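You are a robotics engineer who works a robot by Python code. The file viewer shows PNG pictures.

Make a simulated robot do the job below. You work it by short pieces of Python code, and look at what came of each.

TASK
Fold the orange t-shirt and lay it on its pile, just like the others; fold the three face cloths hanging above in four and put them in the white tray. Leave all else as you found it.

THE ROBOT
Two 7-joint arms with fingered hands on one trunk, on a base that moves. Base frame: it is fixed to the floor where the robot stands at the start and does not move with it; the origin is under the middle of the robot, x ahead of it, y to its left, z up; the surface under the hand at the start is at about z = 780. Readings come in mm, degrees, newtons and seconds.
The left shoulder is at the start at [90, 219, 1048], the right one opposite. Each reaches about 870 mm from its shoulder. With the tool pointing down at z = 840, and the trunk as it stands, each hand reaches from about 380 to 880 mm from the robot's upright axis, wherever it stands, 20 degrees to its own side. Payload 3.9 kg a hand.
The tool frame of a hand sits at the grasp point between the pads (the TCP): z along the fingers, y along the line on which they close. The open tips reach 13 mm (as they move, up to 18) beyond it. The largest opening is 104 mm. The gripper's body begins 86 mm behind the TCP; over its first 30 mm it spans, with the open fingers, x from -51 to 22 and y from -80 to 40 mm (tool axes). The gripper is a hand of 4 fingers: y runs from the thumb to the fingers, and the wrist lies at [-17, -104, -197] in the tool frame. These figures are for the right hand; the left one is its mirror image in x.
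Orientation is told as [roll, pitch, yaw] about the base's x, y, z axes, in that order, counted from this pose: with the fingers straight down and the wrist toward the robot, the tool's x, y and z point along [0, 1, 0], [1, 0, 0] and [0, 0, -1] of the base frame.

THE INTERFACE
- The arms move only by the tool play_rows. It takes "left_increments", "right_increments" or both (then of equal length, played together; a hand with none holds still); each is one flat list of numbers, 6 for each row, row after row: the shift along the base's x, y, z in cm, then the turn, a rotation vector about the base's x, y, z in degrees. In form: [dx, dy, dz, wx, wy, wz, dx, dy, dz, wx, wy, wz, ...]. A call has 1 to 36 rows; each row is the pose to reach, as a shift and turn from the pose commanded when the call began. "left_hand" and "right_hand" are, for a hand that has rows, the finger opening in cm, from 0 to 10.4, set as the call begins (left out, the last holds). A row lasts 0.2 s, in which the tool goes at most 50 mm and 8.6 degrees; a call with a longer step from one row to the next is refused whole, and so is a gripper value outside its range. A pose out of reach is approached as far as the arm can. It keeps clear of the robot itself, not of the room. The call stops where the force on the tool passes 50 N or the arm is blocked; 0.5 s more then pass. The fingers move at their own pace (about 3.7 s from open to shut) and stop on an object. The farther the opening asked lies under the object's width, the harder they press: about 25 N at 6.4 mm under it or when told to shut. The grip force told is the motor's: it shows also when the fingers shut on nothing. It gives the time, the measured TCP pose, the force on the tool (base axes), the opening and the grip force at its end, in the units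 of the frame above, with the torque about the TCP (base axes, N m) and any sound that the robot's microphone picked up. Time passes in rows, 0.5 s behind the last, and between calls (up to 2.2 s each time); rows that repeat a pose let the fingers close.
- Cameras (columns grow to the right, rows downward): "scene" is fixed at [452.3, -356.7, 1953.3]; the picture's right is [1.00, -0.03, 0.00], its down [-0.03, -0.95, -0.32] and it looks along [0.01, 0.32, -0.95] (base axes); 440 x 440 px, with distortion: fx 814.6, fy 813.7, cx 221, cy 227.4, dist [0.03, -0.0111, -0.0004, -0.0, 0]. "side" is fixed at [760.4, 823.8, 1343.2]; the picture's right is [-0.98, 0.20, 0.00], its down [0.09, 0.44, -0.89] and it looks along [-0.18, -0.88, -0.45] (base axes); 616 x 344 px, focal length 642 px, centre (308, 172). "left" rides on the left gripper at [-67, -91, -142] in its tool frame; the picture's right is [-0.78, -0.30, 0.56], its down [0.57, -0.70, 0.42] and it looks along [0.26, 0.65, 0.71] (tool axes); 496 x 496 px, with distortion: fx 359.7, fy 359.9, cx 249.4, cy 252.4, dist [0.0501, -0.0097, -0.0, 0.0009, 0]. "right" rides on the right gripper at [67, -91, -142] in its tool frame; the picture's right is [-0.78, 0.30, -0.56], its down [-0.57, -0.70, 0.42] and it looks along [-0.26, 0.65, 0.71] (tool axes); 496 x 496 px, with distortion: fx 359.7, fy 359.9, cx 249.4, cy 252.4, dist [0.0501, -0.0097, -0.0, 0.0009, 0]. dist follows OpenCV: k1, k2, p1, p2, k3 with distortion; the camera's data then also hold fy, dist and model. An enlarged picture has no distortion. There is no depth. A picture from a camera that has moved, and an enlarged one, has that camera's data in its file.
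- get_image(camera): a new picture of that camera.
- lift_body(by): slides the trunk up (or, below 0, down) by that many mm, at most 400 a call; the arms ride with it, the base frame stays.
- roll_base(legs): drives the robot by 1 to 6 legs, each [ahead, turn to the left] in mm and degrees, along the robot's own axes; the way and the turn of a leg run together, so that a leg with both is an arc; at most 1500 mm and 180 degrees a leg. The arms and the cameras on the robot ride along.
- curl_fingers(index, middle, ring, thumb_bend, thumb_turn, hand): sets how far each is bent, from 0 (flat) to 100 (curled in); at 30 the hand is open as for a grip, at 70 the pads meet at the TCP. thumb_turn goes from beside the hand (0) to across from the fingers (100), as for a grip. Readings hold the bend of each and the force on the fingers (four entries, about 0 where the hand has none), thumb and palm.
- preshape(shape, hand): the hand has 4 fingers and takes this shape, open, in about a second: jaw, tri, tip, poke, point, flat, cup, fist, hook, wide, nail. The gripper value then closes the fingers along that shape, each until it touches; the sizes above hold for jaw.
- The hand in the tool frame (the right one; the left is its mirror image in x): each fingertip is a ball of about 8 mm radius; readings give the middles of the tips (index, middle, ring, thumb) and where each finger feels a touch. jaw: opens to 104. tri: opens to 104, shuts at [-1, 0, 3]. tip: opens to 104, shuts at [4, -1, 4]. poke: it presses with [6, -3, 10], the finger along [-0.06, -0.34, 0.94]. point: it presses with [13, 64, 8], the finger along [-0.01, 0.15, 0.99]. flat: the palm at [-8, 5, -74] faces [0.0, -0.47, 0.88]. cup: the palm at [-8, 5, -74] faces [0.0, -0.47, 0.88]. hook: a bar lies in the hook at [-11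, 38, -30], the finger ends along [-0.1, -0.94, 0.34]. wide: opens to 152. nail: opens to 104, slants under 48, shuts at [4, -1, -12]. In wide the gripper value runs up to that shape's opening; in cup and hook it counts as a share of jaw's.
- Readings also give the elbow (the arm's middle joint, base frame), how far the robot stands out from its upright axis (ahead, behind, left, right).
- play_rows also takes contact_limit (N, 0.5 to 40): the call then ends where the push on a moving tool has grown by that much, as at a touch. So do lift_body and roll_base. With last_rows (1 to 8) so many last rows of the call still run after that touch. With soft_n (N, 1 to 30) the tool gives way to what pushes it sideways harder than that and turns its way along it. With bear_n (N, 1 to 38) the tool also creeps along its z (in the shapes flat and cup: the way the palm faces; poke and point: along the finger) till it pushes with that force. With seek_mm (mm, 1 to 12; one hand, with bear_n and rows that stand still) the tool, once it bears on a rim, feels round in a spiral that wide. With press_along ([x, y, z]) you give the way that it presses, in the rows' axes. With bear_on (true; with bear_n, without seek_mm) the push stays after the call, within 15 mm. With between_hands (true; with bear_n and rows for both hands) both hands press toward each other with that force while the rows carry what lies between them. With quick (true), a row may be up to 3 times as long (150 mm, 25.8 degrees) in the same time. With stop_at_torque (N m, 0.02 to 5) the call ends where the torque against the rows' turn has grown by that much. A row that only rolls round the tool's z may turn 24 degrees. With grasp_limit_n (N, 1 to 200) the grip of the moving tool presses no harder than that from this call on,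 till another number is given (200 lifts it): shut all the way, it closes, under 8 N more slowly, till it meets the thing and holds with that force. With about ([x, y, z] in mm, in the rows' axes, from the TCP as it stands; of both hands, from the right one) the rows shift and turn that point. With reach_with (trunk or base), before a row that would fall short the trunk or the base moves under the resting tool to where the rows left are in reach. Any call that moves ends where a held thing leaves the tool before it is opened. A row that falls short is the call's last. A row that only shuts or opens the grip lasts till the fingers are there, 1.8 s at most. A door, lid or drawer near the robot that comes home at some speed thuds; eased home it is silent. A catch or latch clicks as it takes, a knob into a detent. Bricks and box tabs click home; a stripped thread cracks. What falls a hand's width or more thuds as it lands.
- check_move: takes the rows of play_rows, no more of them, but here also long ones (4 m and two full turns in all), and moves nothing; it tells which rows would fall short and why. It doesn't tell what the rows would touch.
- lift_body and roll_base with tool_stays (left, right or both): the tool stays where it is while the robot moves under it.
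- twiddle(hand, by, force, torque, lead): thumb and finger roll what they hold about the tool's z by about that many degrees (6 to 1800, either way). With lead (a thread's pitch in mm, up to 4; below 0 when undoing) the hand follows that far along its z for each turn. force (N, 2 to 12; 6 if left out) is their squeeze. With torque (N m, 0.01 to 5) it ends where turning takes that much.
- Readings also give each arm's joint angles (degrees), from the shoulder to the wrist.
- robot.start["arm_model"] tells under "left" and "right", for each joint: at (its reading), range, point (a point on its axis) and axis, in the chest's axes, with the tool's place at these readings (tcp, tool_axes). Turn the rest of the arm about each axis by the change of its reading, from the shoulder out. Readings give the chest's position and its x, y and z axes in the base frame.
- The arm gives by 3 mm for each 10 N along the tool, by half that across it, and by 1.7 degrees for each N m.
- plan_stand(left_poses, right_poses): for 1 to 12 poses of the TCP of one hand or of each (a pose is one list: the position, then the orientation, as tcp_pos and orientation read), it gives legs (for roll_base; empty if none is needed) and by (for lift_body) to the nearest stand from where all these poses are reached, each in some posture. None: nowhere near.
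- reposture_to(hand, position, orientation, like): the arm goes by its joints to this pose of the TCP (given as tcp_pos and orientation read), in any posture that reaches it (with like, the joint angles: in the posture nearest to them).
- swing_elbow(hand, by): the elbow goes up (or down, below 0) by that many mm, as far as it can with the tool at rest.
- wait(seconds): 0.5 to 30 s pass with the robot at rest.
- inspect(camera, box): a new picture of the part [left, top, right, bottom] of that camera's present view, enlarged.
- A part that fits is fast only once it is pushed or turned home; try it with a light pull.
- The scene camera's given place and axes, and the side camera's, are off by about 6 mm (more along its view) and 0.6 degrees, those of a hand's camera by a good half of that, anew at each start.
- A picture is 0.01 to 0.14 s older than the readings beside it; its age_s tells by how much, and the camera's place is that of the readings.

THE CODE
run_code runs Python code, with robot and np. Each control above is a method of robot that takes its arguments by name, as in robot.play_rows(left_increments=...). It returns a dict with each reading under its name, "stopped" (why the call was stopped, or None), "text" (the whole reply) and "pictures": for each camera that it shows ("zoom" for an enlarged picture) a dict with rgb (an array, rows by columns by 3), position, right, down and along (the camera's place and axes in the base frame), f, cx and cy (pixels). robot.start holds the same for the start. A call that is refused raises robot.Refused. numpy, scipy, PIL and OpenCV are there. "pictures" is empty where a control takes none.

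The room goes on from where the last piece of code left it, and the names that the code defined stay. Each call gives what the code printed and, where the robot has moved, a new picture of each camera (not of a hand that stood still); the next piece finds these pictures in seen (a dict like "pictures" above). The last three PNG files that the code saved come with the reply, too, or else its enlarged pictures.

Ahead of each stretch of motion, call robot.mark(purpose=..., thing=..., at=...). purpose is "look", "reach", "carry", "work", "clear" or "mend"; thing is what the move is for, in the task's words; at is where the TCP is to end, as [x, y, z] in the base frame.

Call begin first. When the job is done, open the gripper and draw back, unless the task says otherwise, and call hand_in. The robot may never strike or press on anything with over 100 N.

Request:
begin()

```text
The code runs in /workdir/runs/start0.
t: 0.0
left_tcp_pos: [619.4, 88.0, 999.0]
left_orientation: [0.0, 0.3, -0.3]
left_ft_force: [0.0, 0.0, 0.0]
left_moment: [0.0, 0.0, 0.0]
left_width: 103.7
left_gripper_force: 0.2
left_shape: jaw
left_bend: [30.0, 30.0, 30.0, 30.0, 98.0]
left_finger forces: [0.0, 0.1, 0.0, 0.0, 0.0, 0.1]
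left_fingertips: [[-11.5, 59.1, 3.4], [10.5, 59.5, 4.4], [35.0, 59.3, 0.2], [0.6, -60.3, 0.7]]
left_joint angles: [72.0, 48.4, -43.8, 107.0, 56.3, -97.4, 61.2]
left_elbow: [342.0, 362.9, 1031.0]
right_tcp_pos: [488.8, -318.5, 943.2]
right_orientation: [-0.3, -0.4, -0.1]
right_ft_force: [0.0, 0.0, 0.0]
right_moment: [0.0, 0.0, 0.0]
right_width: 103.7
right_gripper_force: 0.0
right_shape: jaw
right_bend: [30.0, 30.0, 30.0, 30.0, 98.0]
right_finger forces: [0.1, 0.1, 0.0, 0.1, 0.1, 0.1]
right_fingertips: [[12.2, 59.0, 3.2], [-10.8, 59.8, 3.6], [-34.4, 59.1, 0.1], [-0.3, -60.2, 0.7]]
right_joint angles: [-36.5, 102.9, 46.6, 133.9, 79.5, -61.9, 49.7]
right_elbow: [73.9, -501.9, 1112.0]
trunk travel left (down, up): [-487.0, 453.0]
robot x, y, heading: [1.7, 1.2, 0.1]
stands out: [700.0, 240.0, 440.0, 580.0]
chest position: [0.1, 0.0, 1034.5]
chest axes: [[1.0, 0.0, -0.0002], [0.0, 1.0, 0.0001], [0.0002, -0.0001, 1.0]]
at 0 s; pictures: scene, right, left, side
```

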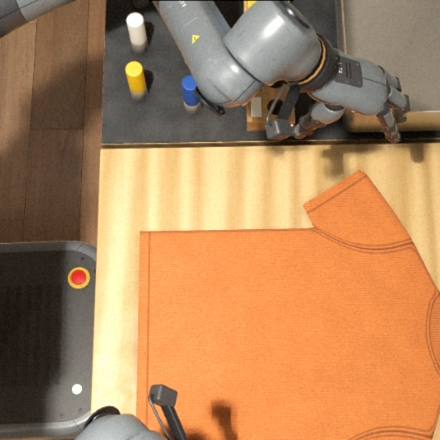

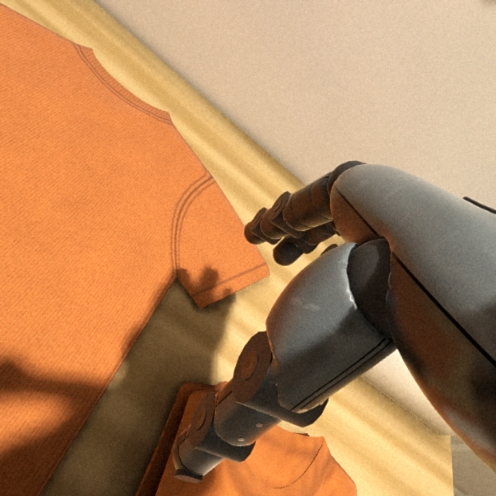

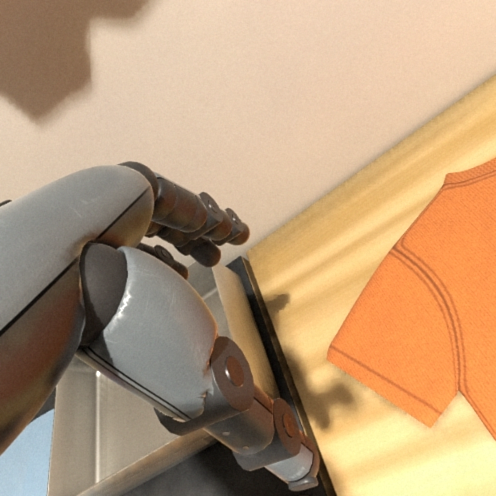

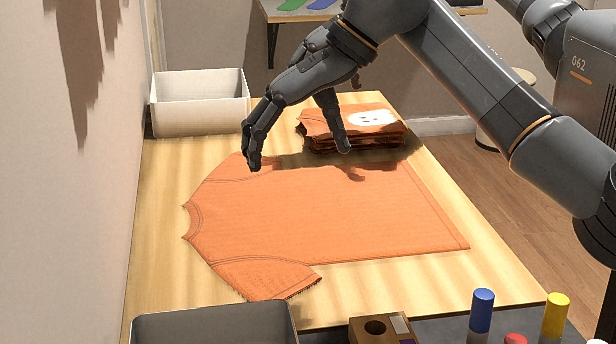

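```python
import numpy as np, cv2
from PIL import Image
print(robot.start.keys())
for k,v in robot.start.items():
    if k not in('pictures','text'): print(k, v)
for c,p in robot.start['pictures'].items():
    print(c,{k:v for k,v in p.items() if k!='rgb'})
r=robot.inspect(camera='side',box=[270,70,440,180])
Image.fromarray(r['pictures']['zoom']['rgb']).save('a.png')
print({k:v for k,v in r['pictures']['zoom'].items() if k!='rgb'}, r['pictures']['zoom']['rgb'].shape)
r=robot.inspect(camera='side',box=[0,0,300,200])
Image.fromarray(r['pictures']['zoom']['rgb']).save('b.png')
r=robot.inspect(camera='scene',box=[0,0,440,440])
Image.fromarray(r['pictures']['zoom']['rgb']).save('c.png')
```

```text
dict_keys(['stopped', 'text', 't', 'left_tcp_pos', 'left_orientation', 'left_ft_force', 'left_moment', 'left_width', 'left_gripper_force', 'left_shape', 'left_bend', 'left_finger forces', 'left_fingertips', 'left_joint angles', 'left_elbow', 'right_tcp_pos', 'right_orientation', 'right_ft_force', 'right_moment', 'right_width', 'right_gripper_force', 'right_shape', 'right_bend', 'right_finger forces', 'right_fingertips', 'right_joint angles', 'right_elbow', 'trunk travel left (down, up)', 'robot x, y, heading', 'stands out', 'chest position', 'chest axes', 'pictures', 'arm_model'])
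stopped None
t 0.0
left_tcp_pos [619.4, 88.0, 999.0]
left_orientation [0.0, 0.3, -0.3]
left_ft_force [0.0, 0.0, 0.0]
left_moment [0.0, 0.0, 0.0]
left_width 103.7
left_gripper_force 0.2
left_shape jaw
left_bend [30.0, 30.0, 30.0, 30.0, 98.0]
left_finger forces [0.0, 0.1, 0.0, 0.0, 0.0, 0.1]
left_fingertips [[-11.5, 59.1, 3.4], [10.5, 59.5, 4.4], [35.0, 59.3, 0.2], [0.6, -60.3, 0.7]]
left_joint angles [72.0, 48.4, -43.8, 107.0, 56.3, -97.4, 61.2]
left_elbow [342.0, 362.9, 1031.0]
right_tcp_pos [488.8, -318.5, 943.2]
right_orientation [-0.3, -0.4, -0.1]
right_ft_force [0.0, 0.0, 0.0]
right_moment [0.0, 0.0, 0.0]
right_width 103.7
right_gripper_force 0.0
right_shape jaw
right_bend [30.0, 30.0, 30.0, 30.0, 98.0]
right_finger forces [0.1, 0.1, 0.0, 0.1, 0.1, 0.1]
right_fingertips [[12.2, 59.0, 3.2], [-10.8, 59.8, 3.6], [-34.4, 59.1, 0.1], [-0.3, -60.2, 0.7]]
right_joint angles [-36.5, 102.9, 46.6, 133.9, 79.5, -61.9, 49.7]
right_elbow [73.9, -501.9, 1112.0]
trunk travel left (down, up) [-487.0, 453.0]
robot x, y, heading [1.7, 1.2, 0.1]
stands out [700.0, 240.0, 440.0, 580.0]
chest position [0.1, 0.0, 1034.5]
chest axes [[1.0, 0.0, -0.0002], [0.0, 1.0, 0.0001], [0.0002, -0.0001, 1.0]]
arm_model {'left': {'at': [72.05, 48.39, -43.76, 106.97, 56.28, -97.36, 61.19], 'range': [[-66.0, 170.0], [-23.0, 147.0], [-147.0, 147.0], [2.0, 144.0], [-164.0, 164.0], [-115.0, 115.0], [-172.0, 172.0]], 'point': [[69.8, 153.6, 0.1], [89.4, 218.9, 13.6], [160.0, 268.6, 5.1], [341.5, 362.7, -3.7], [402.4, 277.6, 39.2], [515.6, 105.3, 161.5], [548.6, 105.1, 117.4]], 'axis': [[0.0, -0.9554, -0.2954], [0.3081, -0.2811, 0.9089], [-0.8137, -0.5728, 0.0987], [0.1429, -0.3618, -0.9213], [-0.3014, 0.8707, -0.3887], [-0.7048, -0.478, -0.5243], [-0.5984, 0.0034, 0.8012]], 'slides': [False, False, False, False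, False, False, False], 'tcp': [619.1, 87.9, -35.5], 'tool_axes': [[0.0056, 1.0, -0.0001], [1.0, -0.0056, -0.0043], [-0.0043, -0.0001, -1.0]]}, 'right': {'at': [-36.45, 102.86, 46.65, 133.86, 79.5, -61.92, 49.71], 'range': [[-66.0, 170.0], [-23.0, 147.0], [-147.0, 147.0], [2.0, 144.0], [-164.0, 164.0], [-115.0, 115.0], [-172.0, 172.0]], 'point': [[69.8, -153.5, 0.1], [57.6, -221.8, 3.9], [53.7, -306.0, 24.5], [73.9, -502.4, 77.9], [174.0, -450.0, 83.3], [382.7, -333.9, 104.8], [416.1, -334.2, 61.1]], 'axis': [[0.0, -0.9553, 0.2956], [-0.8045, 0.1756, 0.5674], [-0.0448, -0.9705, 0.2368], [-0.1783, 0.241, 0.954], [0.7399, 0.672, -0.0315], [0.6053, -0.6445, 0.4671], [0.6073, -0.0054, -0.7945]], 'slides': [False, False, False, False, False, False, False], 'tcp': [488.5, -318.4, -91.1], 'tool_axes': [[0.0011, 1.0, -0.006], [1.0, -0.001, 0.0069], [0.0069, -0.006, -1.0]]}}
scene {'position': array([ 452.3, -356.7, 1953.3]), 'right': array([ 0.9996, -0.0288,  0.    ]), 'down': array([-0.0273, -0.9486, -0.3153]), 'along': array([ 0.0091,  0.3152, -0.949 ]), 'f': 814.6, 'cx': 221.0, 'cy': 227.4, 'fy': 813.7, 'dist': array([ 0.03  , -0.0111, -0.0004, -0.    ,  0.    ]), 'model': 'radial', 'age_s': 0.044}
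right {'position': array([ 397.3, -250. , 1086. ]), 'right': array([ 0.2917, -0.7717,  0.5652]), 'down': array([-0.6992, -0.5753, -0.4245]), 'along': array([ 0.6528, -0.2714, -0.7073]), 'f': 359.7, 'cx': 249.4, 'cy': 252.4, 'fy': 359.9, 'dist': array([ 0.0501, -0.0097, -0.    ,  0.0009,  0.    ]), 'model': 'radial', 'age_s': 0.035}
left {'position': array([ 529.2,   20.3, 1142.3]), 'right': array([-0.3031, -0.7754, -0.554 ]), 'down': array([-0.7001,  0.5756, -0.4226]), 'along': array([ 0.6466,  0.2598, -0.7173]), 'f': 359.7, 'cx': 249.4, 'cy': 252.4, 'fy': 359.9, 'dist': array([ 0.0501, -0.0097, -0.    ,  0.0009,  0.    ]), 'model': 'radial', 'age_s': 0.026}
side {'position': array([ 760.4,  823.8, 1343.2]), 'right': array([-0.9792,  0.203 ,  0.    ]), 'down': array([ 0.0907,  0.4373, -0.8947]), 'along': array([-0.1816, -0.8761, -0.4466]), 'f': 641.9, 'cx': 308.0, 'cy': 172.0, 'age_s': 0.028}
{'position': array([ 760.4,  823.8, 1343.2]), 'right': array([-0.9792,  0.203 ,  0.    ]), 'down': array([ 0.0907,  0.4373, -0.8947]), 'along': array([-0.1816, -0.8761, -0.4466]), 'f': 2007.4, 'cx': 161.0, 'cy': 319.0, 'age_s': 0.028} (344, 616, 3)
at 0 s; pictures: a.png, b.png, c.png
```

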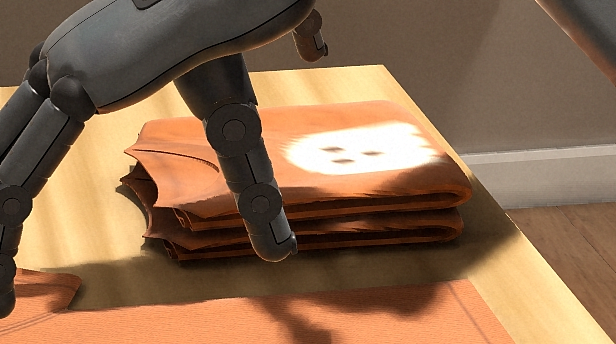

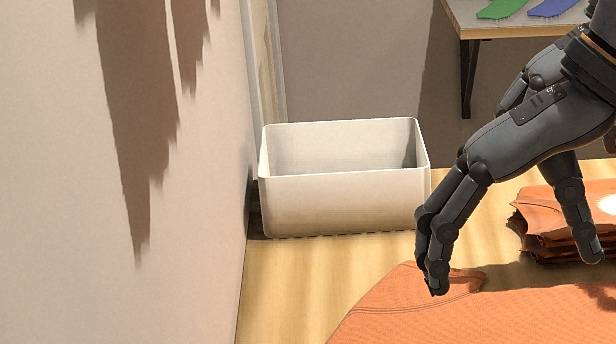

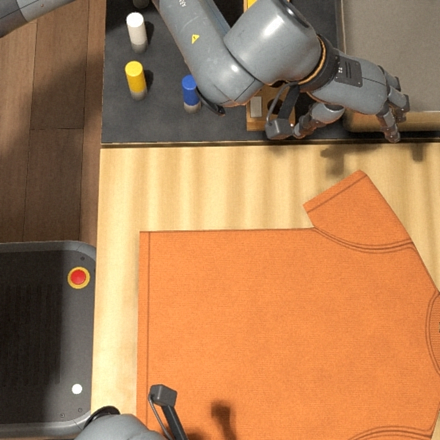

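```python
import numpy as np, cv2
from scipy.spatial.transform import Rotation as Rot
def ray(p,u,v):
    fx=p['f']; fy=p.get('fy',fx)
    if 'dist' in p and p['dist'] is not None:
        K=np.array([[fx,0,p['cx']],[0,fy,p['cy']],[0,0,1.]])
        x,y=cv2.undistortPoints(np.array([[[u,v]]],float),K,np.array(p['dist'],float))[0,0]
    else: x,y=(u-p['cx'])/fx,(v-p['cy'])/fy
    d=np.array(p['along'])+x*np.array(p['right'])+y*np.array(p['down'])
    return np.array(p['position'],float),d/np.linalg.norm(d)
def onz(p,u,v,z=780):
    o,d=ray(p,u,v); return o+d*(z-o[2])/d[2]
def onx(p,u,v,x):
    o,d=ray(p,u,v); return o+d*(x-o[0])/d[0]
def proj(p,P):
    P=np.atleast_2d(np.array(P,float))-np.array(p['position'])
    X=np.stack([P@p['right'],P@p['down'],P@p['along']],1)
    x=X[:,0]/X[:,2]; y=X[:,1]/X[:,2]
    if 'dist' in p and p['dist'] is not None:
        k1,k2,p1,p2,k3=p['dist']; r2=x*x+y*y; rad=1+k1*r2+k2*r2**2+k3*r2**3
        bad=r2>2.0
        x,y=x*rad+2*p1*x*y+p2*(r2+2*x*x), y*rad+p1*(r2+2*y*y)+2*p2*x*y
        x[bad]=-100
    u=p['f']*x+p['cx']; v=p.get('fy',p['f'])*y+p['cy']
    u[X[:,2]<=0]=-1e4
    return np.stack([u,v],1)
def tri(*obs):
    A=np.zeros((3,3));b=np.zeros(3);rs=[]
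    for p,u,v in obs:
        o,d=ray(p,u,v); M=np.eye(3)-np.outer(d,d); A+=M;b+=M@o; rs.append((o,M))
    X=np.linalg.solve(A,b)
    return X.round(1),[round(float(np.linalg.norm(M@(X-o))),1) for o,M in rs]
def ortho(p,z=780,xr=(200,1000),yr=(-950,250),s=1.0,grid=50):
    # top view: up = +x, right = -y
    H=int((xr[1]-xr[0])*s); W=int((yr[1]-yr[0])*s)
    xs=xr[1]-(np.arange(H)+.5)/s; ys=yr[1]-(np.arange(W)+.5)/s
    X,Y=np.meshgrid(xs,ys,indexing='ij')
    uv=proj(p,np.stack([X.ravel(),Y.ravel(),np.full(X.size,z)],1)).reshape(H,W,2).astype(np.float32)
    im=cv2.remap(np.ascontiguousarray(p['rgb']),uv[...,0],uv[...,1],cv2.INTER_CUBIC)
    if grid:
        ov=im.copy()
        for x in range(int(np.ceil(xr[0]/grid))*grid,int(xr[1])+1,grid):
            r=int((xr[1]-x)*s); cv2.line(ov,(0,r),(W,r),(0,255,255),1)
        for y in range(int(np.ceil(yr[0]/grid))*grid,int(yr[1])+1,grid):
            c=int((yr[1]-y)*s); cv2.line(ov,(c,0),(c,H),(0,255,255),1)
        im=cv2.addWeighted(im,0.75,ov,0.25,0)
        g2=grid if grid*s>=45 else 2*grid
        for x in range(int(np.ceil(xr[0]/g2))*g2,int(xr[1])+1,g2):
            cv2.putText(im,str(x),(2,int((xr[1]-x)*s)+4),0,0.4,(0,60,255),1)
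        for y in range(int(np.ceil(yr[0]/g2))*g2,int(yr[1])+1,g2):
            cv2.putText(im,str(y),(int((yr[1]-y)*s)-14,12),0,0.4,(0,60,255),1)
    return im
def save(im,n): Image.fromarray(im).save(n)
S0=robot.start['pictures']
save(ortho(S0['scene']),'a.png'); save(ortho(S0['side']),'b.png')
a=ortho(S0['right']); b=ortho(S0['left']); 
m=(a.astype(int).sum(2)<200)
a[:, :350]=b[:, :350]
save(a,'c.png')
```

```text
at 0 s; pictures: a.png, b.png, c.png
```

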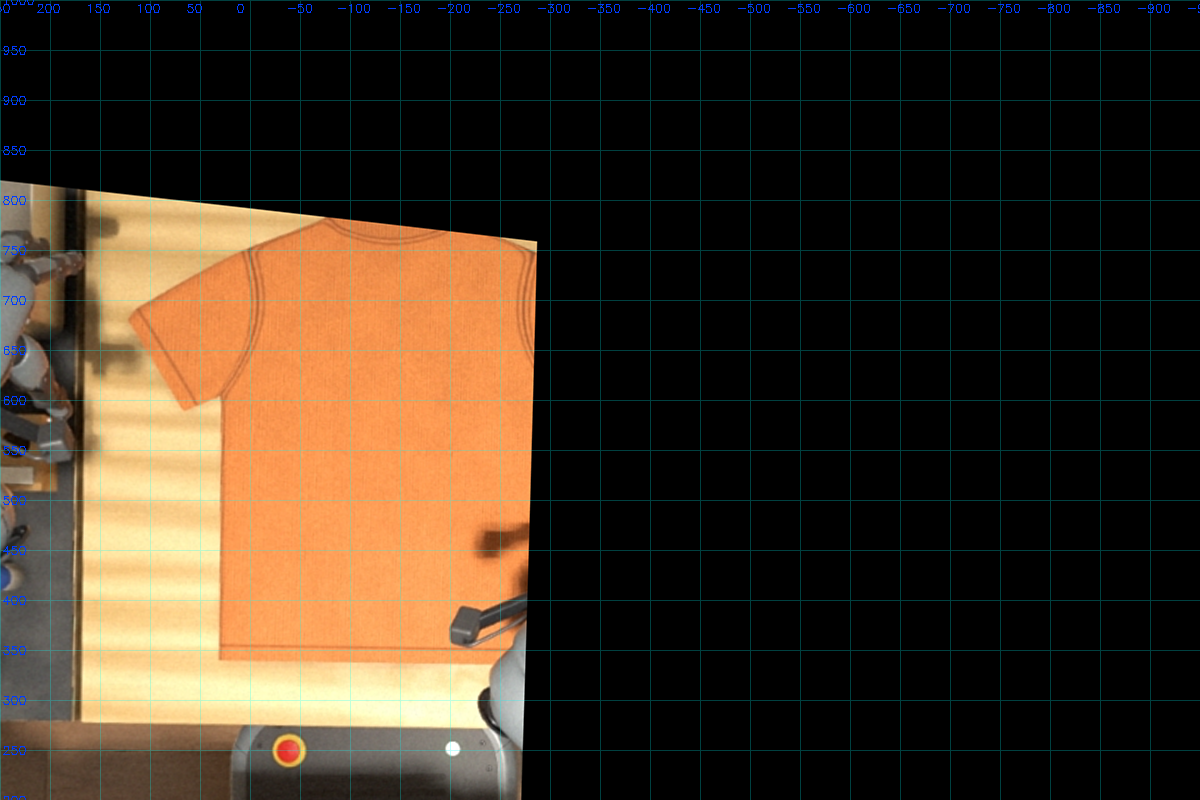

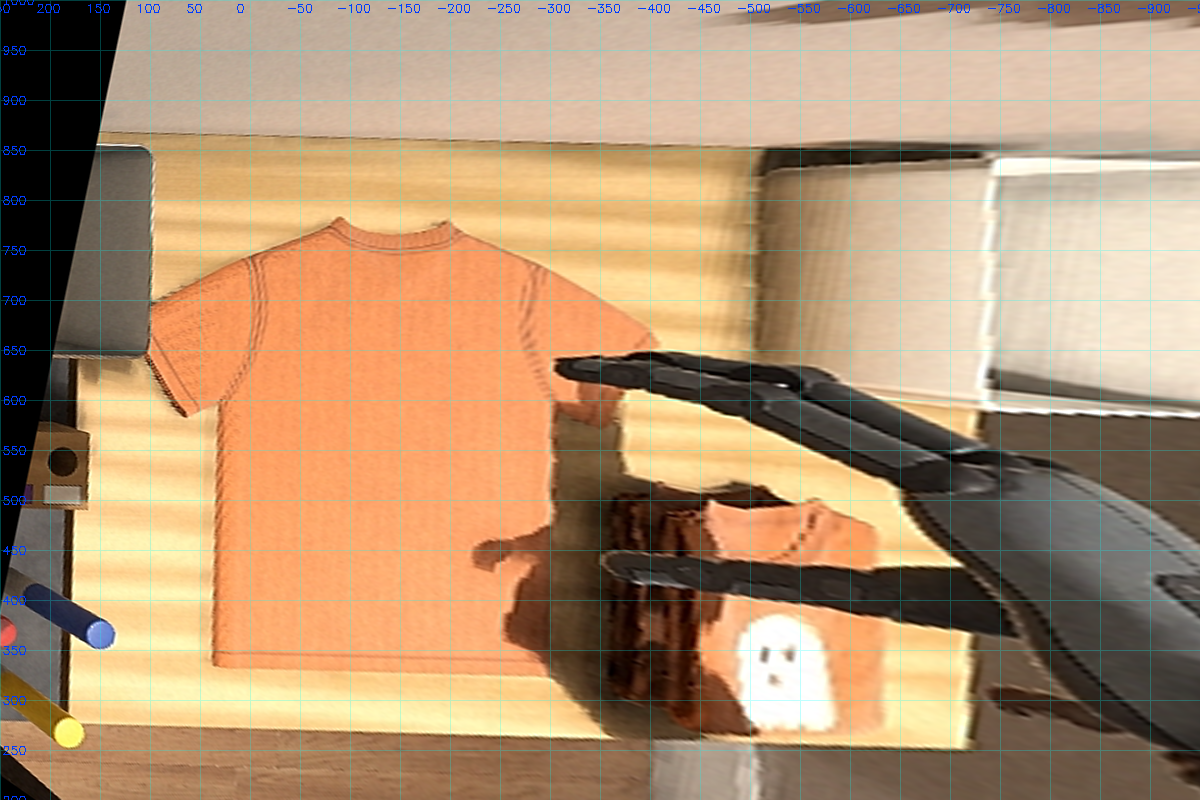

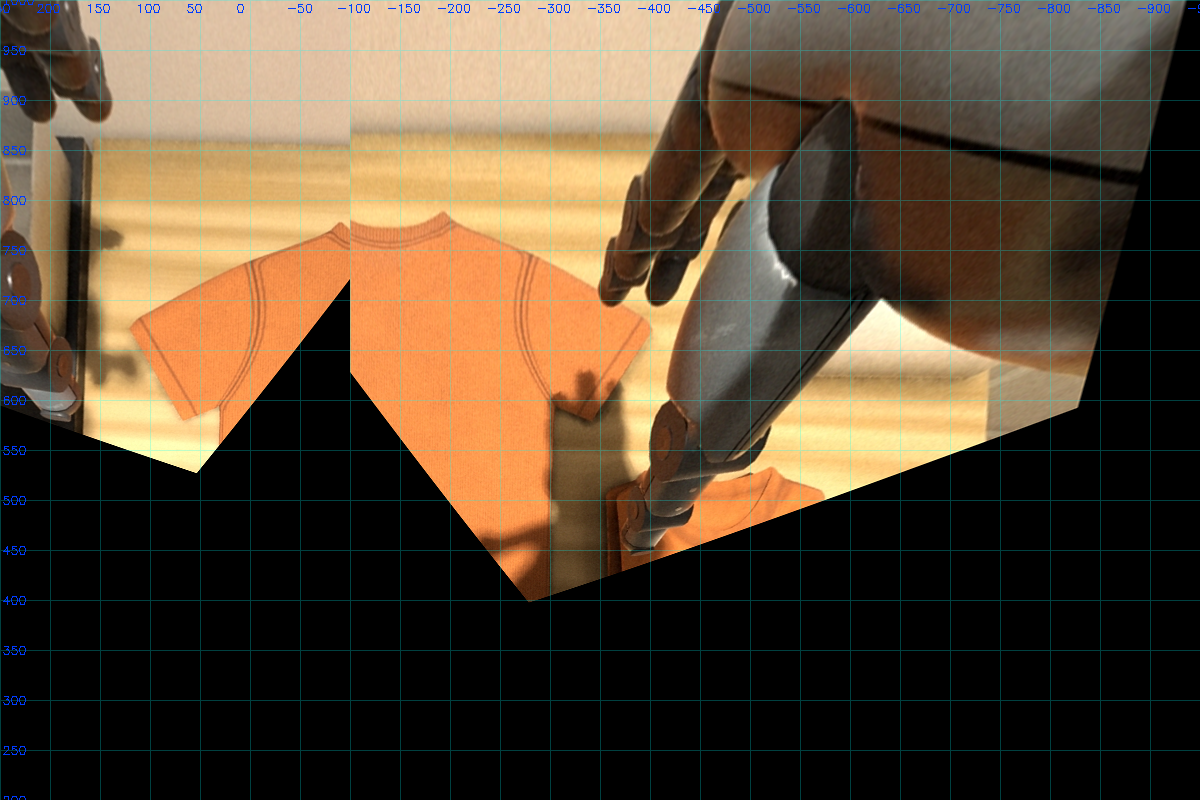

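```python
def zoom(cam,box,n=None,up=1):
    p=robot.inspect(camera=cam,box=box)['pictures']['zoom']
    if n:
        im=p['rgb']
        if up!=1: im=cv2.resize(im,None,fx=up,fy=up,interpolation=cv2.INTER_CUBIC)
        save(im,n)
    return p
def gam(im,g=0.6): return (255*(im/255.)**g).astype(np.uint8)
z1=zoom('side',[290,95,360,165]); z2=zoom('side',[345,95,415,165])
save(cv2.resize(gam(z1['rgb']),None,fx=2,fy=2,interpolation=cv2.INTER_CUBIC),'a.png')
save(cv2.resize(gam(z2['rgb']),None,fx=2,fy=2,interpolation=cv2.INTER_CUBIC),'b.png')
z3=zoom('right',[120,360,380,496]); save(cv2.resize(gam(z3['rgb']),None,fx=2,fy=2,interpolation=cv2.INTER_CUBIC),'c.png')
```

```text
at 0 s; pictures: a.png, b.png, c.png
```

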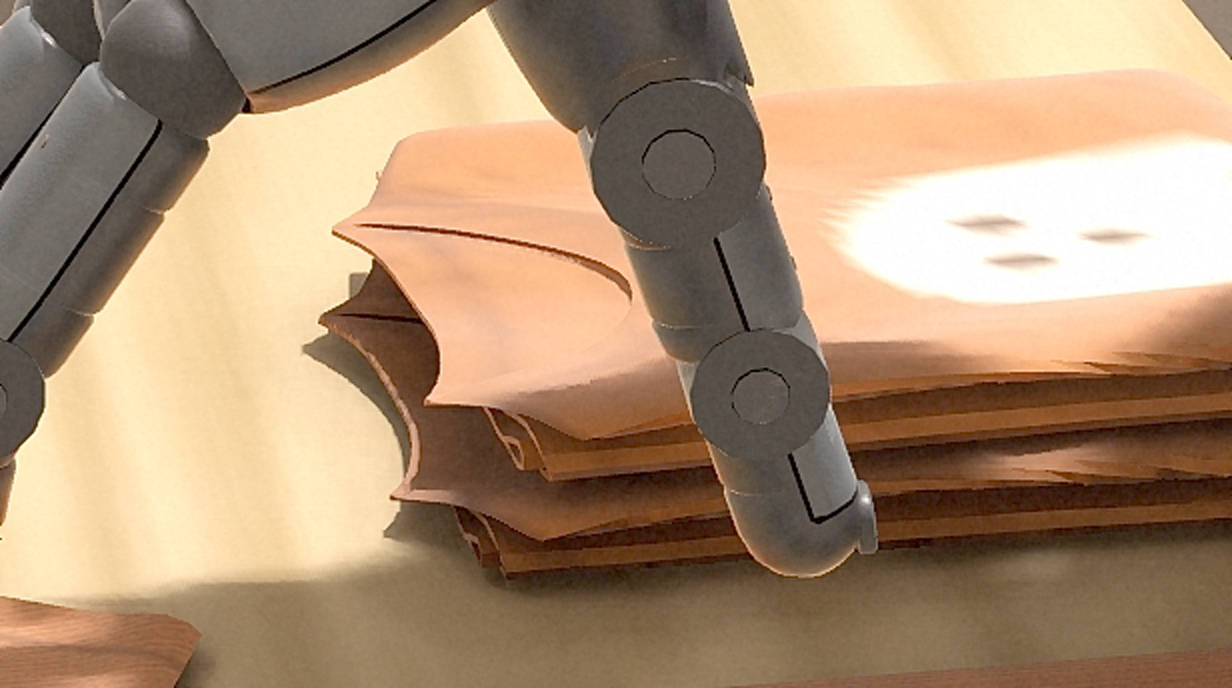

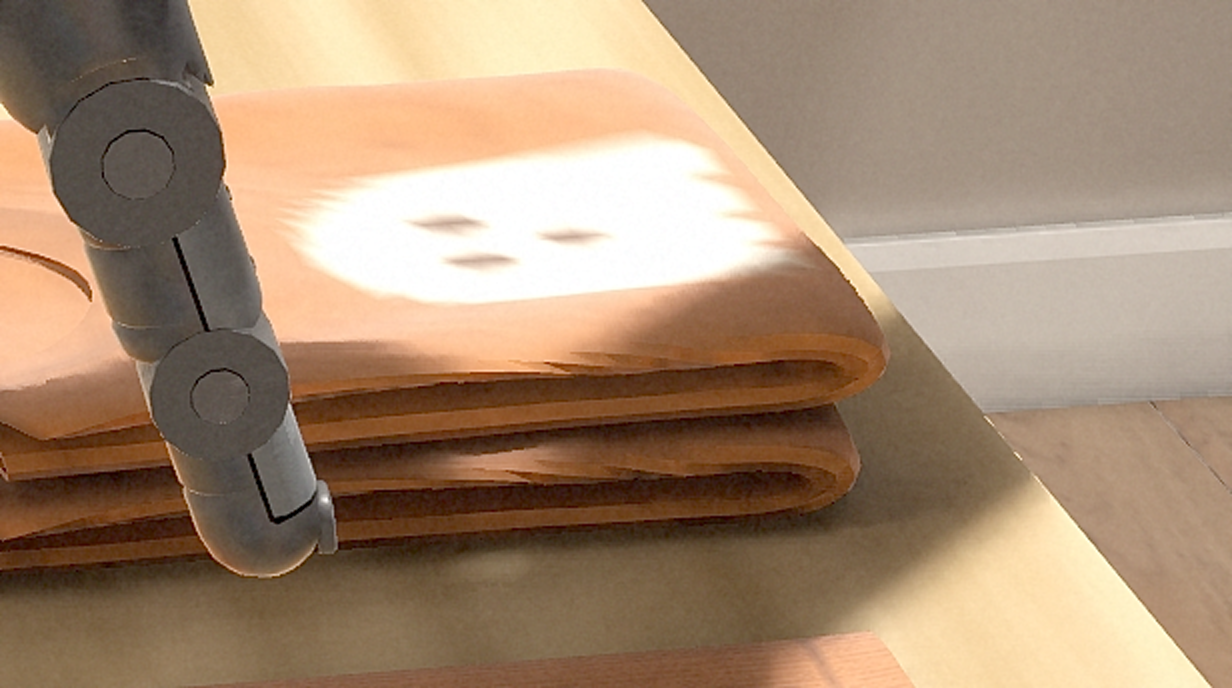

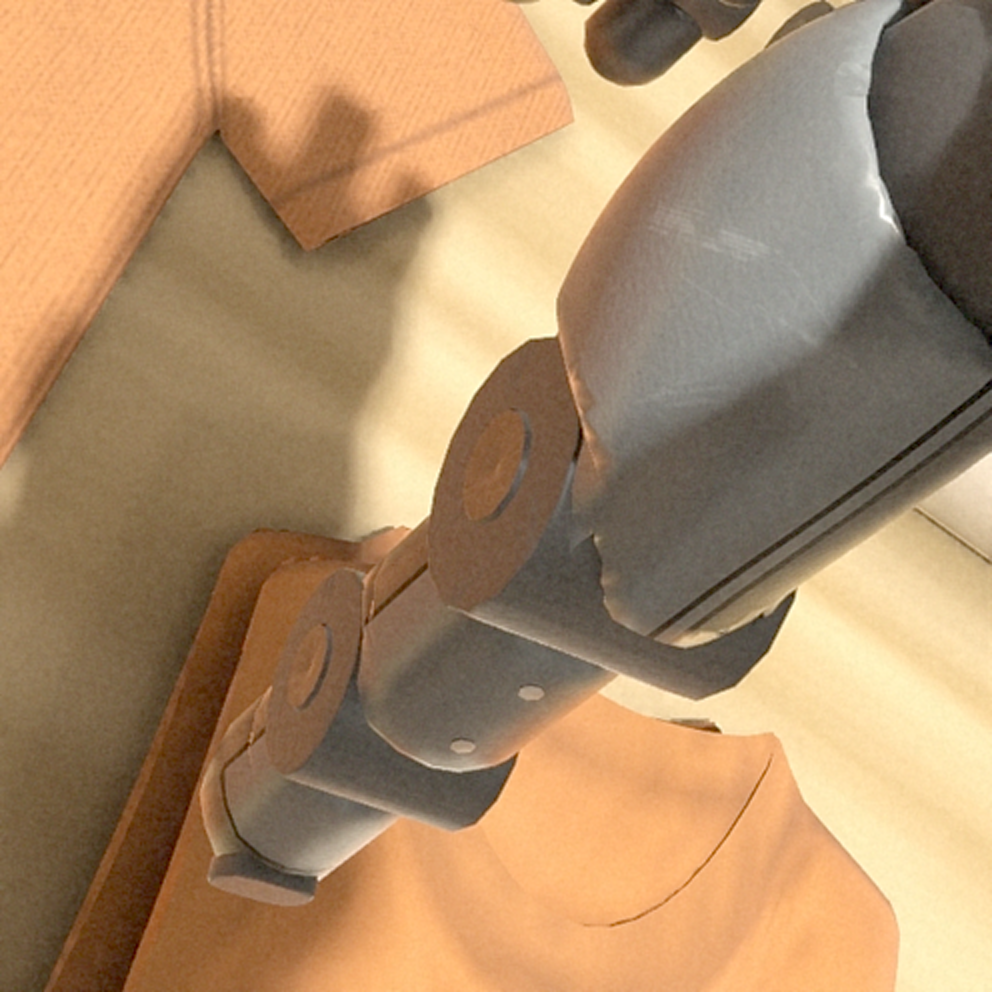

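```python
z4=zoom('side',[200,235,340,315]); z5=zoom('scene',[290,160,440,310]); z6=zoom('side',[380,190,490,260]); z7=zoom('left',[310,230,496,440])
save(cv2.resize(z4['rgb'],None,fx=2,fy=2,interpolation=cv2.INTER_CUBIC),'a.png')
save(cv2.resize(z7['rgb'],None,fx=2,fy=2,interpolation=cv2.INTER_CUBIC),'b.png')
save(cv2.resize(z6['rgb'],None,fx=2,fy=2,interpolation=cv2.INTER_CUBIC),'c.png')
h=lambda p,u,v:(p,u/2-.25,v/2-.25)
print('top neck far',tri(h(z1,333,231),h(z3,775,735)))
print('top corner near',tri(h(z1,590,438),h(z3,280,565)))
print('bottom corner near',tri(h(z1,545,540),h(z3,245,535)))
print('top far shoulder',tri(h(z1,402,138),h(z3,895,910)))
for z in (780,):
    print(onz(*h(z1,508,577),z), onz(*h(z2,800,512),z))
for z in (820,825,830):
    print(z,onz(*h(z2,888,350),z-10),onz(*h(z2,625,70),z),onz(*h(z1,402,138),z),onz(*h(z1,590,438),z),onz(*h(z1,333,231),z),onz(*h(z1,427,403),z))
for n,uv in dict(hemL=(140,231.5),pitL=(315,228),slA=(303.5,206),slB=(361.5,170),sh=(413,243)).items(): print(n,onz(S0['scene'],*uv,783).round())
```

```text
top neck far (array([ 516.8, -491.7,  811.3]), [2.7, 2.7])
top corner near (array([ 489.7, -352.7,  817. ]), [3.4, 3.4])
bottom corner near (array([ 499.4, -351. ,  795.2]), [3.3, 3.3])
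top far shoulder (array([ 492.8, -531. ,  817.3]), [2.6, 2.6])
[ 501.86660514 -362.3306648   780.        ] [ 318.07196995 -358.4039457   780.        ]
820 [ 294.9689927  -373.07373231  810.        ] [ 306.89464323 -525.96310162  820.        ] [ 493.34102735 -518.6401966   820.        ] [ 489.23422266 -341.33203271  820.        ] [ 519.75422632 -465.09732546  820.        ] [ 518.56926732 -366.04824151  820.        ]
825 [ 299.33349952 -361.8502352   815.        ] [ 311.22860115 -513.06398941  825.        ] [ 495.89319643 -505.81106628  825.        ] [ 491.82563873 -330.19736114  825.        ] [ 522.05397568 -452.7798816   825.        ] [ 520.88034083 -354.67736764  825.        ]
830 [ 303.69800634 -350.62673809  820.        ] [ 315.56255907 -500.1648772   830.        ] [ 498.44536551 -492.98193596  830.        ] [ 494.4170548  -319.06268958  830.        ] [ 524.35372505 -440.46243775  830.        ] [ 523.19141435 -343.30649377  830.        ]
hemL [341.  29. 783.]
pitL [606.  27. 783.]
slA [590.  63. 783.]
slB [684. 119. 783.]
sh [751.  -1. 783.]
at 0 s; pictures: a.png, b.png, c.png
```

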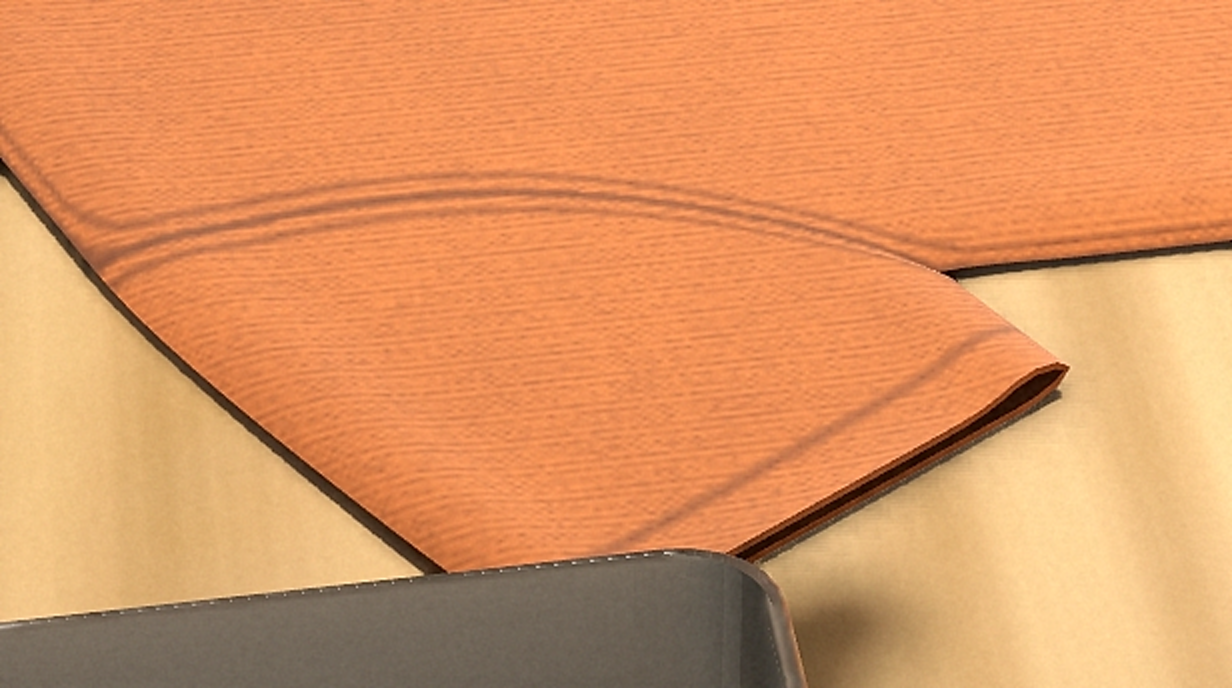

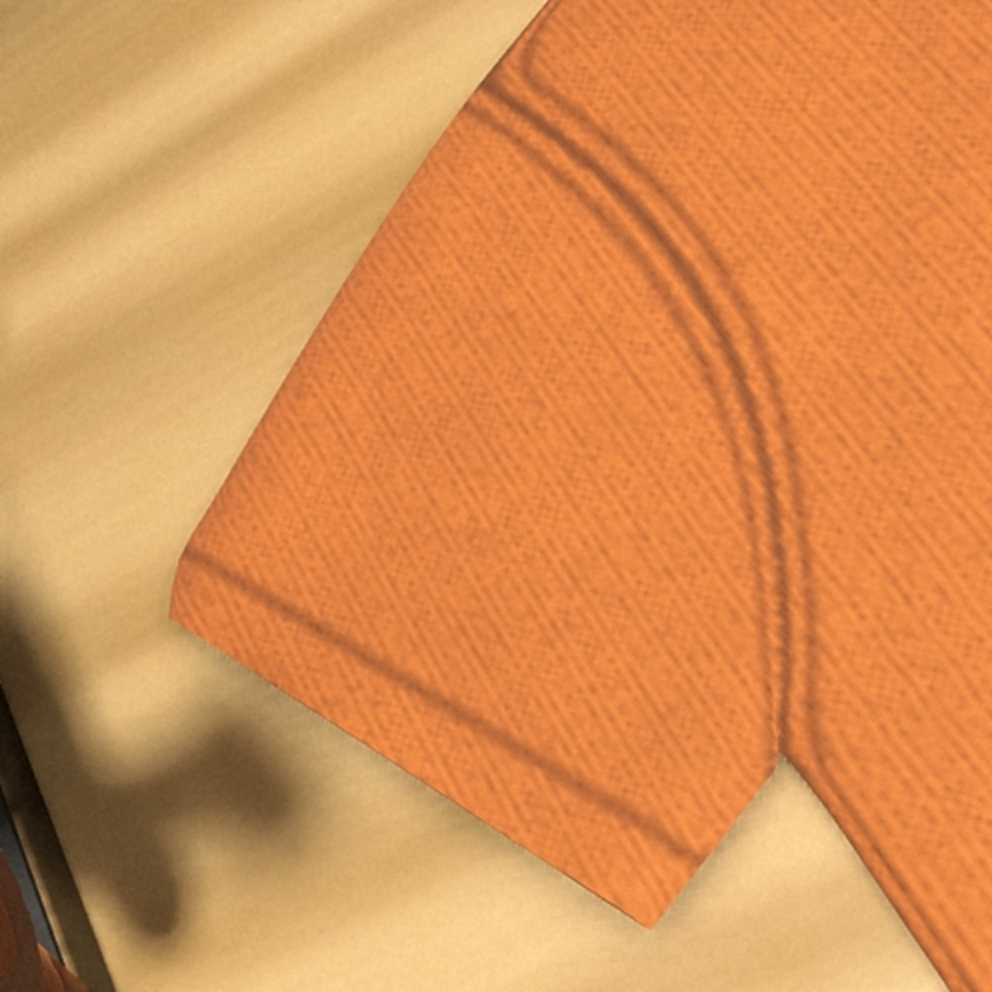

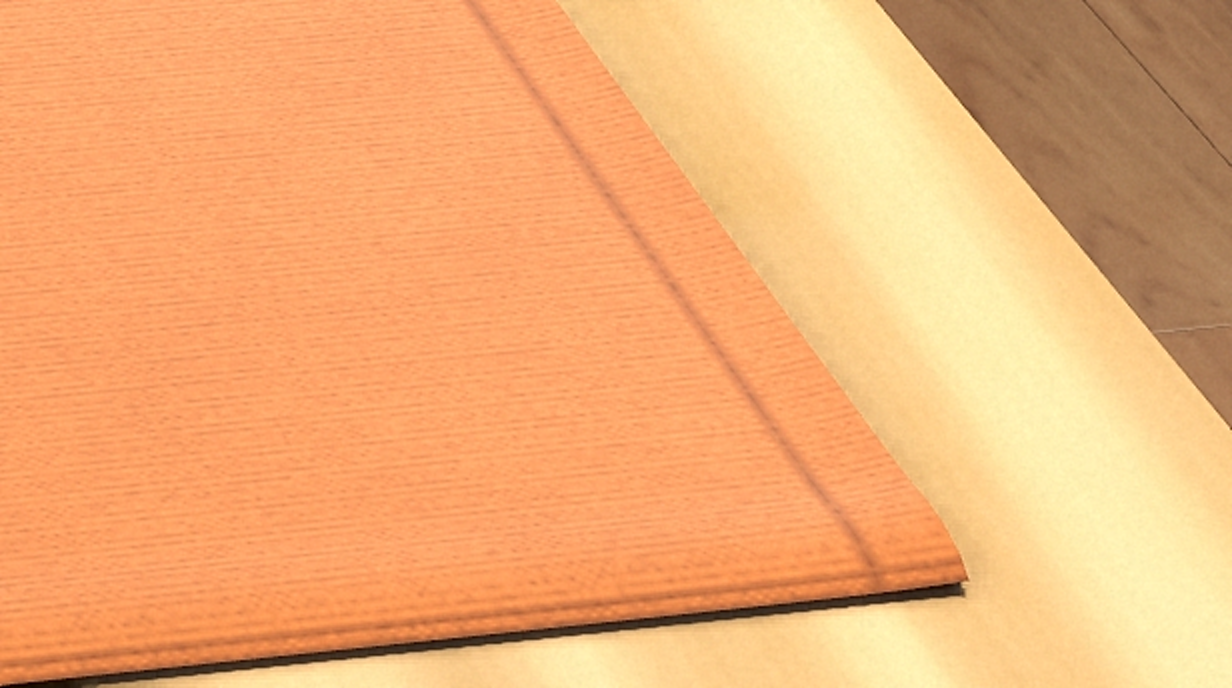

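```python
from scipy.optimize import least_squares
R0=np.array([[0,1,0],[1,0,0],[0,0,-1.]]).T
def Rm(o): return Rot.from_euler('xyz',o,degrees=True).as_matrix()@R0
def ori(R): return Rot.from_matrix(R@R0.T).as_euler('xyz',degrees=True)
def RY(yaw,tilt=0,side=0):
    # tilt>0: fingers point toward the finger side (+tool y), hand leans to the thumb side
    return Rot.from_euler('z',yaw,degrees=True).as_matrix()@Rot.from_euler('y',-tilt,degrees=True).as_matrix()@Rot.from_euler('x',side,degrees=True).as_matrix()@R0
AM=robot.start['arm_model']
def rod(a,t):
    K=np.array([[0,-a[2],a[1]],[a[2],0,-a[0]],[-a[1],a[0],0]]); return np.eye(3)+np.sin(t)*K+(1-np.cos(t))*K@K
for hnd in AM:
    m=AM[hnd]; m['A']=[np.array(a)/np.linalg.norm(a) for a in m['axis']]; m['P']=[np.array(p) for p in m['point']]
def fk(hnd,q):
    m=AM[hnd]; R=np.eye(3); t=np.zeros(3); pts=[]
    for i in range(7):
        pts.append(R@m['P'][i]+t)
        Ri=rod(m['A'][i],np.radians(q[i]-m['at'][i])); t=R@(m['P'][i]-Ri@m['P'][i])+t; R=R@Ri
    return R@np.array(m['tcp'])+t, R@np.array(m['tool_axes']).T, pts
def ik(hnd,P,R,q0=None,base=(0,0,0),cz=1034.5,w=0.02):
    m=AM[hnd]; q0=np.array(m['at'] if q0 is None else q0,float)
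    B=Rot.from_euler('z',base[2],degrees=True).as_matrix(); o=np.array([base[0],base[1],cz])
    Pc=B.T@(np.array(P,float)-o); Rc=B.T@R
    lo,hi=np.array(m['range']).T
    def f(q):
        p,r,_=fk(hnd,q); return np.r_[p-Pc,3*np.degrees(Rot.from_matrix(r@Rc.T).as_rotvec()),w*(q-q0)]
    s=least_squares(f,np.clip(q0,lo+1.1,hi-1.1),bounds=(lo+1,hi-1))
    p,r,pts=fk(hnd,s.x)
    return s.x,np.linalg.norm(s.fun[:6]),[B@x+o for x in pts]
np.set_printoptions(precision=1,suppress=True,linewidth=160)
for hnd in AM:
    P=AM[hnd]['P']; print(hnd,[round(np.linalg.norm(P[i+1]-P[i])) for i in range(6)],np.linalg.norm(P[3]-P[1]),np.linalg.norm(P[5]-P[3]))
tests=[('left',(675,80,795),RY(-90)),('left',(675,-170,810),RY(-90)),('left',(675,-170,810),RY(-90,-25)),('left',(675,-170,810),RY(-60)),('left',(675,-170,810),RY(0)),
('right',(385,10,795),RY(90)),('right',(385,-95,810),RY(90,25)),('right',(670,-360,795),RY(90)),('right',(670,-110,810),RY(90)),('right',(670,-110,810),RY(90,-25)),
('left',(380,-285,795),RY(-90)),('left',(380,-180,810),RY(-90,25)),('left',(750,-70,795),RY(0)),('right',(750,-205,795),RY(0)),('left',(360,-70,815),RY(0)),('right',(360,-205,815),RY(0))]
for base in [(0,0,0),(0,0,-14),(50,-10,-14)]:
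  print(base)
  for hnd,P,R in tests:
    q,e,pts=ik(hnd,P,R,base=base); print('  ',hnd,P,ori(R).round(),'err %.1f'%e,q.round(),pts[3].round())
```

```text
left [70, 87, 205, 113, 240, 55] 290.7441142998427 351.9326782212757
right [69, 87, 205, 113, 240, 55] 290.6510794750296 352.8077380103786
(0, 0, 0)
   left (675, 80, 795) [  0.   0. -90.] err 0.0 [ 63.  27. -33.  60.  85. -86. -58.] [356. 285. 952.]
   left (675, -170, 810) [  0.   0. -90.] err 14.0 [ 89.  -4. -46.  21.  91. -67. -56.] [ 353.   93. 1032.]
   left (675, -170, 810) [  0.  25. -90.] err 40.1 [ 95.  -9. -68.  21.  91. -70. -44.] [ 337.   63. 1045.]
   left (675, -170, 810) [  0.   0. -60.] err 0.0 [ 78.   6. -53.  51.  69. -60.  -7.] [366. 153. 985.]
   left (675, -170, 810) [0. 0. 0.] err 0.0 [ 82.   2. -69.  54.  42. -74.  72.] [360. 128. 993.]
   right (385, 10, 795) [ 0.  0. 90.] err 29.8 [-65. 146.  64. 138. 105. -17. -13.] [ 240. -397. 1178.]
   right (385, -95, 810) [  0. -25.  90.] err 26.3 [-65. 127.  59. 131. 163. -28. -80.] [ 170. -459. 1161.]
   right (670, -360, 795) [ 0.  0. 90.] err 88.8 [-65. 146.  24.  76.  13.  46.  51.] [ 235. -411. 1164.]
   right (670, -110, 810) [ 0.  0. 90.] err 0.1 [ 59.  26. -22.  63.  77. -93. -58.] [ 349. -288.  937.]
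   right (670, -110, 810) [-0. 25. 90.] err 0.1 [ 68.  22. -37.  59.  65. -98. -52.] [ 366. -252.  966.]
   left (380, -285, 795) [  0.   0. -90.] err 0.0 [ 69.   6. -68.  96.  63. -63.   8.] [353. 165. 938.]
   left (380, -180, 810) [ -0. -25. -90.] err 0.0 [ 48.  35. -63. 124.  61. -40.  -1.] [306. 334. 890.]
   left (750, -70, 795) [0. 0. 0.] err 0.0 [ 79.   9. -67.  47.  45. -65.  60.] [369. 164. 990.]
   right (750, -205, 795) [0. 0. 0.] err 108.8 [-65. 146.  43. 101.  45. -17.  96.] [ 239. -404. 1170.]
   left (360, -70, 815) [0. 0. 0.] err 0.0 [  65.   27.  -78.  137.   34. -114.  110.] [353. 276. 940.]
   right (360, -205, 815) [0. 0. 0.] err 69.7 [-65. 122.  58. 143.  75. -57.  72.] [ 146. -473. 1153.]
(0, 0, -14)
   left (675, 80, 795) [  0.   0. -90.] err 0.0 [ 45.  47. -22.  81.  87. -86. -50.] [372. 317. 924.]
   left (675, -170, 810) [  0.   0. -90.] err 0.0 [ 68.  21. -39.  58.  79. -74. -39.] [416. 150. 966.]
   left (675, -170, 810) [  0.  25. -90.] err 5.2 [ 91.   5. -64.  21.  89. -80. -44.] [ 387.   35. 1044.]
   left (675, -170, 810) [  0.   0. -60.] err 0.0 [ 65.  31. -52.  77.  64. -62.   6.] [416. 199. 959.]
   left (675, -170, 810) [0. 0. 0.] err 0.0 [ 70.  25. -64.  78.  37. -84.  78.] [418. 160. 968.]
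   right (385, 10, 795) [ 0.  0. 90.] err 96.9 [-65. 146.  67. 143.  94. -10. -10.] [ 137. -442. 1179.]
   right (385, -95, 810) [  0. -25.  90.] err 45.4 [-65. 146.  68. 125. 163. -25. -76.] [ 137. -442. 1180.]
   right (670, -360, 795) [ 0.  0. 90.] err 31.1 [ 79.  25. -38.  21.  91. -90. -95.] [ 308. -330. 1027.]
   right (670, -110, 810) [ 0.  0. 90.] err 198.7 [-65. 146.  66. 118. 114. -10. -40.] [ 137. -443. 1179.]
   right (670, -110, 810) [-0. 25. 90.] err 212.3 [-65. 146.  66. 119.  96. -18. -32.] [ 137. -443. 1179.]
   left (380, -285, 795) [  0.   0. -90.] err 0.0 [ 63.  23. -65. 109.  58. -65.  18.] [405. 166. 931.]
   left (380, -180, 810) [ -0. -25. -90.] err 0.0 [ 40.  54. -60. 135.  51. -34.  11.] [349. 345. 913.]
   left (750, -70, 795) [0. 0. 0.] err 0.0 [ 66.  34. -60.  74.  39. -74.  67.] [417. 212. 965.]
   right (750, -205, 795) [0. 0. 0.] err 0.1 [ 68.  12. -40.  49.  35. -64.  26.] [ 303. -283.  950.]
   left (360, -70, 815) [0. 0. 0.] err 20.9 [  71.   41.  -80.  143.   48. -114.  124.] [422. 235. 996.]
   right (360, -205, 815) [0. 0. 0.] err 32.0 [-65. 138.  58. 143.  56. -49.  86.] [ 101. -466. 1170.]
(50, -10, -14)
   left (675, 80, 795) [  0.   0. -90.] err 0.0 [ 34.  51. -17.  96.  88. -86. -45.] [388. 343. 906.]
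   left (675, -170, 810) [  0.   0. -90.] err 0.0 [ 61.  29. -41.  79.  78. -74. -28.] [460. 192. 940.]
   left (675, -170, 810) [  0.  25. -90.] err 0.0 [ 76.  18. -53.  60.  74. -89. -25.] [466. 110. 992.]
   left (675, -170, 810) [  0.   0. -60.] err 0.0 [ 60.  37. -53.  93.  61. -64.  15.] [459. 227. 950.]
   left (675, -170, 810) [0. 0. 0.] err 0.0 [ 66.  29. -64.  92.  35. -90.  84.] [465. 177. 956.]
   right (385, 10, 795) [ 0.  0. 90.] err 86.6 [-65. 146.  72. 143. 121. -15. -30.] [ 187. -451. 1182.]
   right (385, -95, 810) [  0. -25.  90.] err 34.3 [-65. 145.  68. 131. 163. -23. -75.] [ 183. -455. 1179.]
   right (670, -360, 795) [ 0.  0. 90.] err 122.9 [-65. 146.  57.  93. 154. -35. -91.] [ 186. -455. 1175.]
   right (670, -110, 810) [ 0.  0. 90.] err 168.3 [-65. 146.  67. 120. 120. -13. -44.] [ 187. -452. 1179.]
   right (670, -110, 810) [-0. 25. 90.] err 0.1 [ 74.   6. -41.  54.  64. -97. -52.] [ 365. -254.  975.]
   left (380, -285, 795) [  0.   0. -90.] err 0.0 [ 63.  24. -69. 118.  53. -66.  26.] [454. 161. 929.]
   left (380, -180, 810) [ -0. -25. -90.] err 0.0 [ 37.  55. -64. 143.  38. -36.  20.] [385. 346. 904.]
   left (750, -70, 795) [0. 0. 0.] err 0.0 [ 60.  40. -59.  90.  36. -80.  73.] [458. 240. 952.]
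   right (750, -205, 795) [0. 0. 0.] err 0.0 [ 58.  19. -41.  72.  31. -72.  34.] [ 324. -335.  911.]
   left (360, -70, 815) [0. 0. 0.] err 42.3 [  87.   33.  -86.  143.   67. -114.  141.] [ 480.  161. 1056.]
   right (360, -205, 815) [0. 0. 0.] err 66.6 [-65. 140.  65. 143.  74. -55.  79.] [ 163. -468. 1175.]
at 0 s; pictures: none, as the robot has not moved
```

```python
rng=np.random.default_rng(0)
QN=np.array([55,35,-45,85,50,-70,20.])
def ikm(hnd,P,R,base,cz,n=6,seeds=None):
    best=None
    lo,hi=np.array(AM[hnd]['range']).T
    for i in range(n):
        q0=QN if i==0 else np.clip(QN+rng.normal(0,1,7)*[30,25,35,20,60,30,90],lo,hi)
        q,e,pts=ik(hnd,P,R,q0,base,cz)
        mar=np.minimum(q-lo,hi-q).min()
        sc=e*5-min(mar,15)
        if best is None or sc<best[0]: best=(sc,q,e,pts,mar)
        if e<1 and mar>10: break
    return best[1:]
import time; t=time.time()
for base in [(0,0,0),(0,0,-14)]:
  for cz in (1034,1150,1280):
    print(base,cz)
    for P,R in [((310,-443,850),RY(180)),((310,-443,850),RY(180,-25)),((500,-443,1050),RY(180)),((500,-443,1050),RY(180,-25))]:
        q,e,pts,mar=ikm('right',P,R,base,cz,8); print('  ',P,ori(R).round(),'err %.1f'%e,q.round(),pts[3].round())
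print(time.time()-t)
```

```text
(0, 0, 0) 1034
   (310, -443, 850) [  0.   0. 180.] err 0.0 [  43.  116.  -49.  126.  123. -107. -154.] [  84. -489. 1151.]
   (310, -443, 850) [  0.  25. 180.] err 0.0 [  50.  139.  -60.  142.  119.  -77. -163.] [  -3. -442. 1208.]
   (500, -443, 1050) [  0.   0. 180.] err 8.2 [ 128.   21.  146.   57. -162. -114.  142.] [ 328. -200. 1226.]
   (500, -443, 1050) [  0.  25. 180.] err 0.1 [ -30.  138.   37.   81.  135. -105. -168.] [ 163. -411. 1232.]
(0, 0, 0) 1150
   (310, -443, 850) [  0.   0. 180.] err 0.0 [  34.  105.  -56.  123.  109.  -96. -152.] [ 116. -503. 1217.]
   (310, -443, 850) [  0.  25. 180.] err 0.1 [  46.  125.  -76.  141.   98.  -63. -154.] [  46. -478. 1286.]
   (500, -443, 1050) [  0.   0. 180.] err 0.0 [ 117.   73. -126.   76.  132. -114. -168.] [ 259. -409. 1310.]
   (500, -443, 1050) [  0.  25. 180.] err 0.0 [ 112.   98. -106.  103.  115.  -99. -157.] [ 163. -476. 1280.]
(0, 0, 0) 1280
   (310, -443, 850) [  0.   0. 180.] err 0.0 [  20.   86.  -54.  110.   92.  -91. -152.] [ 136. -505. 1249.]
   (310, -443, 850) [  0.  25. 180.] err 0.0 [  24.  105.  -73.  129.   78.  -52. -144.] [ 102. -507. 1336.]
   (500, -443, 1050) [  0.   0. 180.] err 0.0 [ 105.   65. -146.   60.  -43.   98.  -11.] [ 295. -401. 1394.]
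   (500, -443, 1050) [  0.  25. 180.] err 0.0 [  29.   83.  -26.  106.   92. -104. -152.] [ 166. -499. 1263.]
(0, 0, -14) 1034
   (310, -443, 850) [  0.   0. 180.] err 0.0 [  76.   90.  -74.  117.  119. -114. -148.] [  79. -514. 1109.]
   (310, -443, 850) [  0.  25. 180.] err 0.0 [   8.  101.   -2.  133.  108.  -97. -150.] [ -19. -516. 1093.]
   (500, -443, 1050) [  0.   0. 180.] err 27.0 [ 131.   40. -146.   55.  152. -114.  171.] [ 236. -323. 1250.]
   (500, -443, 1050) [  0.  25. 180.] err 0.0 [ 113.   70.  -90.   79.  120. -113. -160.] [ 168. -449. 1197.]
(0, 0, -14) 1150
   (310, -443, 850) [  0.   0. 180.] err 0.0 [  59.   82.  -73.  114.  105. -105. -149.] [  97. -518. 1169.]
   (310, -443, 850) [  0.  25. 180.] err 0.0 [  34.   99.  -51.  133.   92.  -80. -149.] [   6. -522. 1198.]
   (500, -443, 1050) [  0.   0. 180.] err 4.2 [ 113.    5.  146.   42. -145. -114.  148.] [ 315. -228. 1251.]
   (500, -443, 1050) [  0.  25. 180.] err 0.0 [ 120.   67. -130.   71.  -51.   91.   -4.] [ 172. -441. 1322.]
(0, 0, -14) 1280
   (310, -443, 850) [  0.   0. 180.] err 0.0 [  35.   65.  -60.  101.   84. -104. -152.] [  99. -499. 1186.]
   (310, -443, 850) [  0.  25. 180.] err 0.0 [  32.   85.  -67.  122.   74.  -71. -147.] [  36. -524. 1255.]
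   (500, -443, 1050) [  0.   0. 180.] err 0.0 [  86.   48.  -91.   61.  113. -114. -166.] [ 260. -416. 1319.]
   (500, -443, 1050) [  0.  25. 180.] err 0.0 [  69.   69.  -66.   95.   96.  -97. -154.] [ 166. -493. 1297.]
8.027665138244629
at 0 s; pictures: none, as the robot has not moved
```

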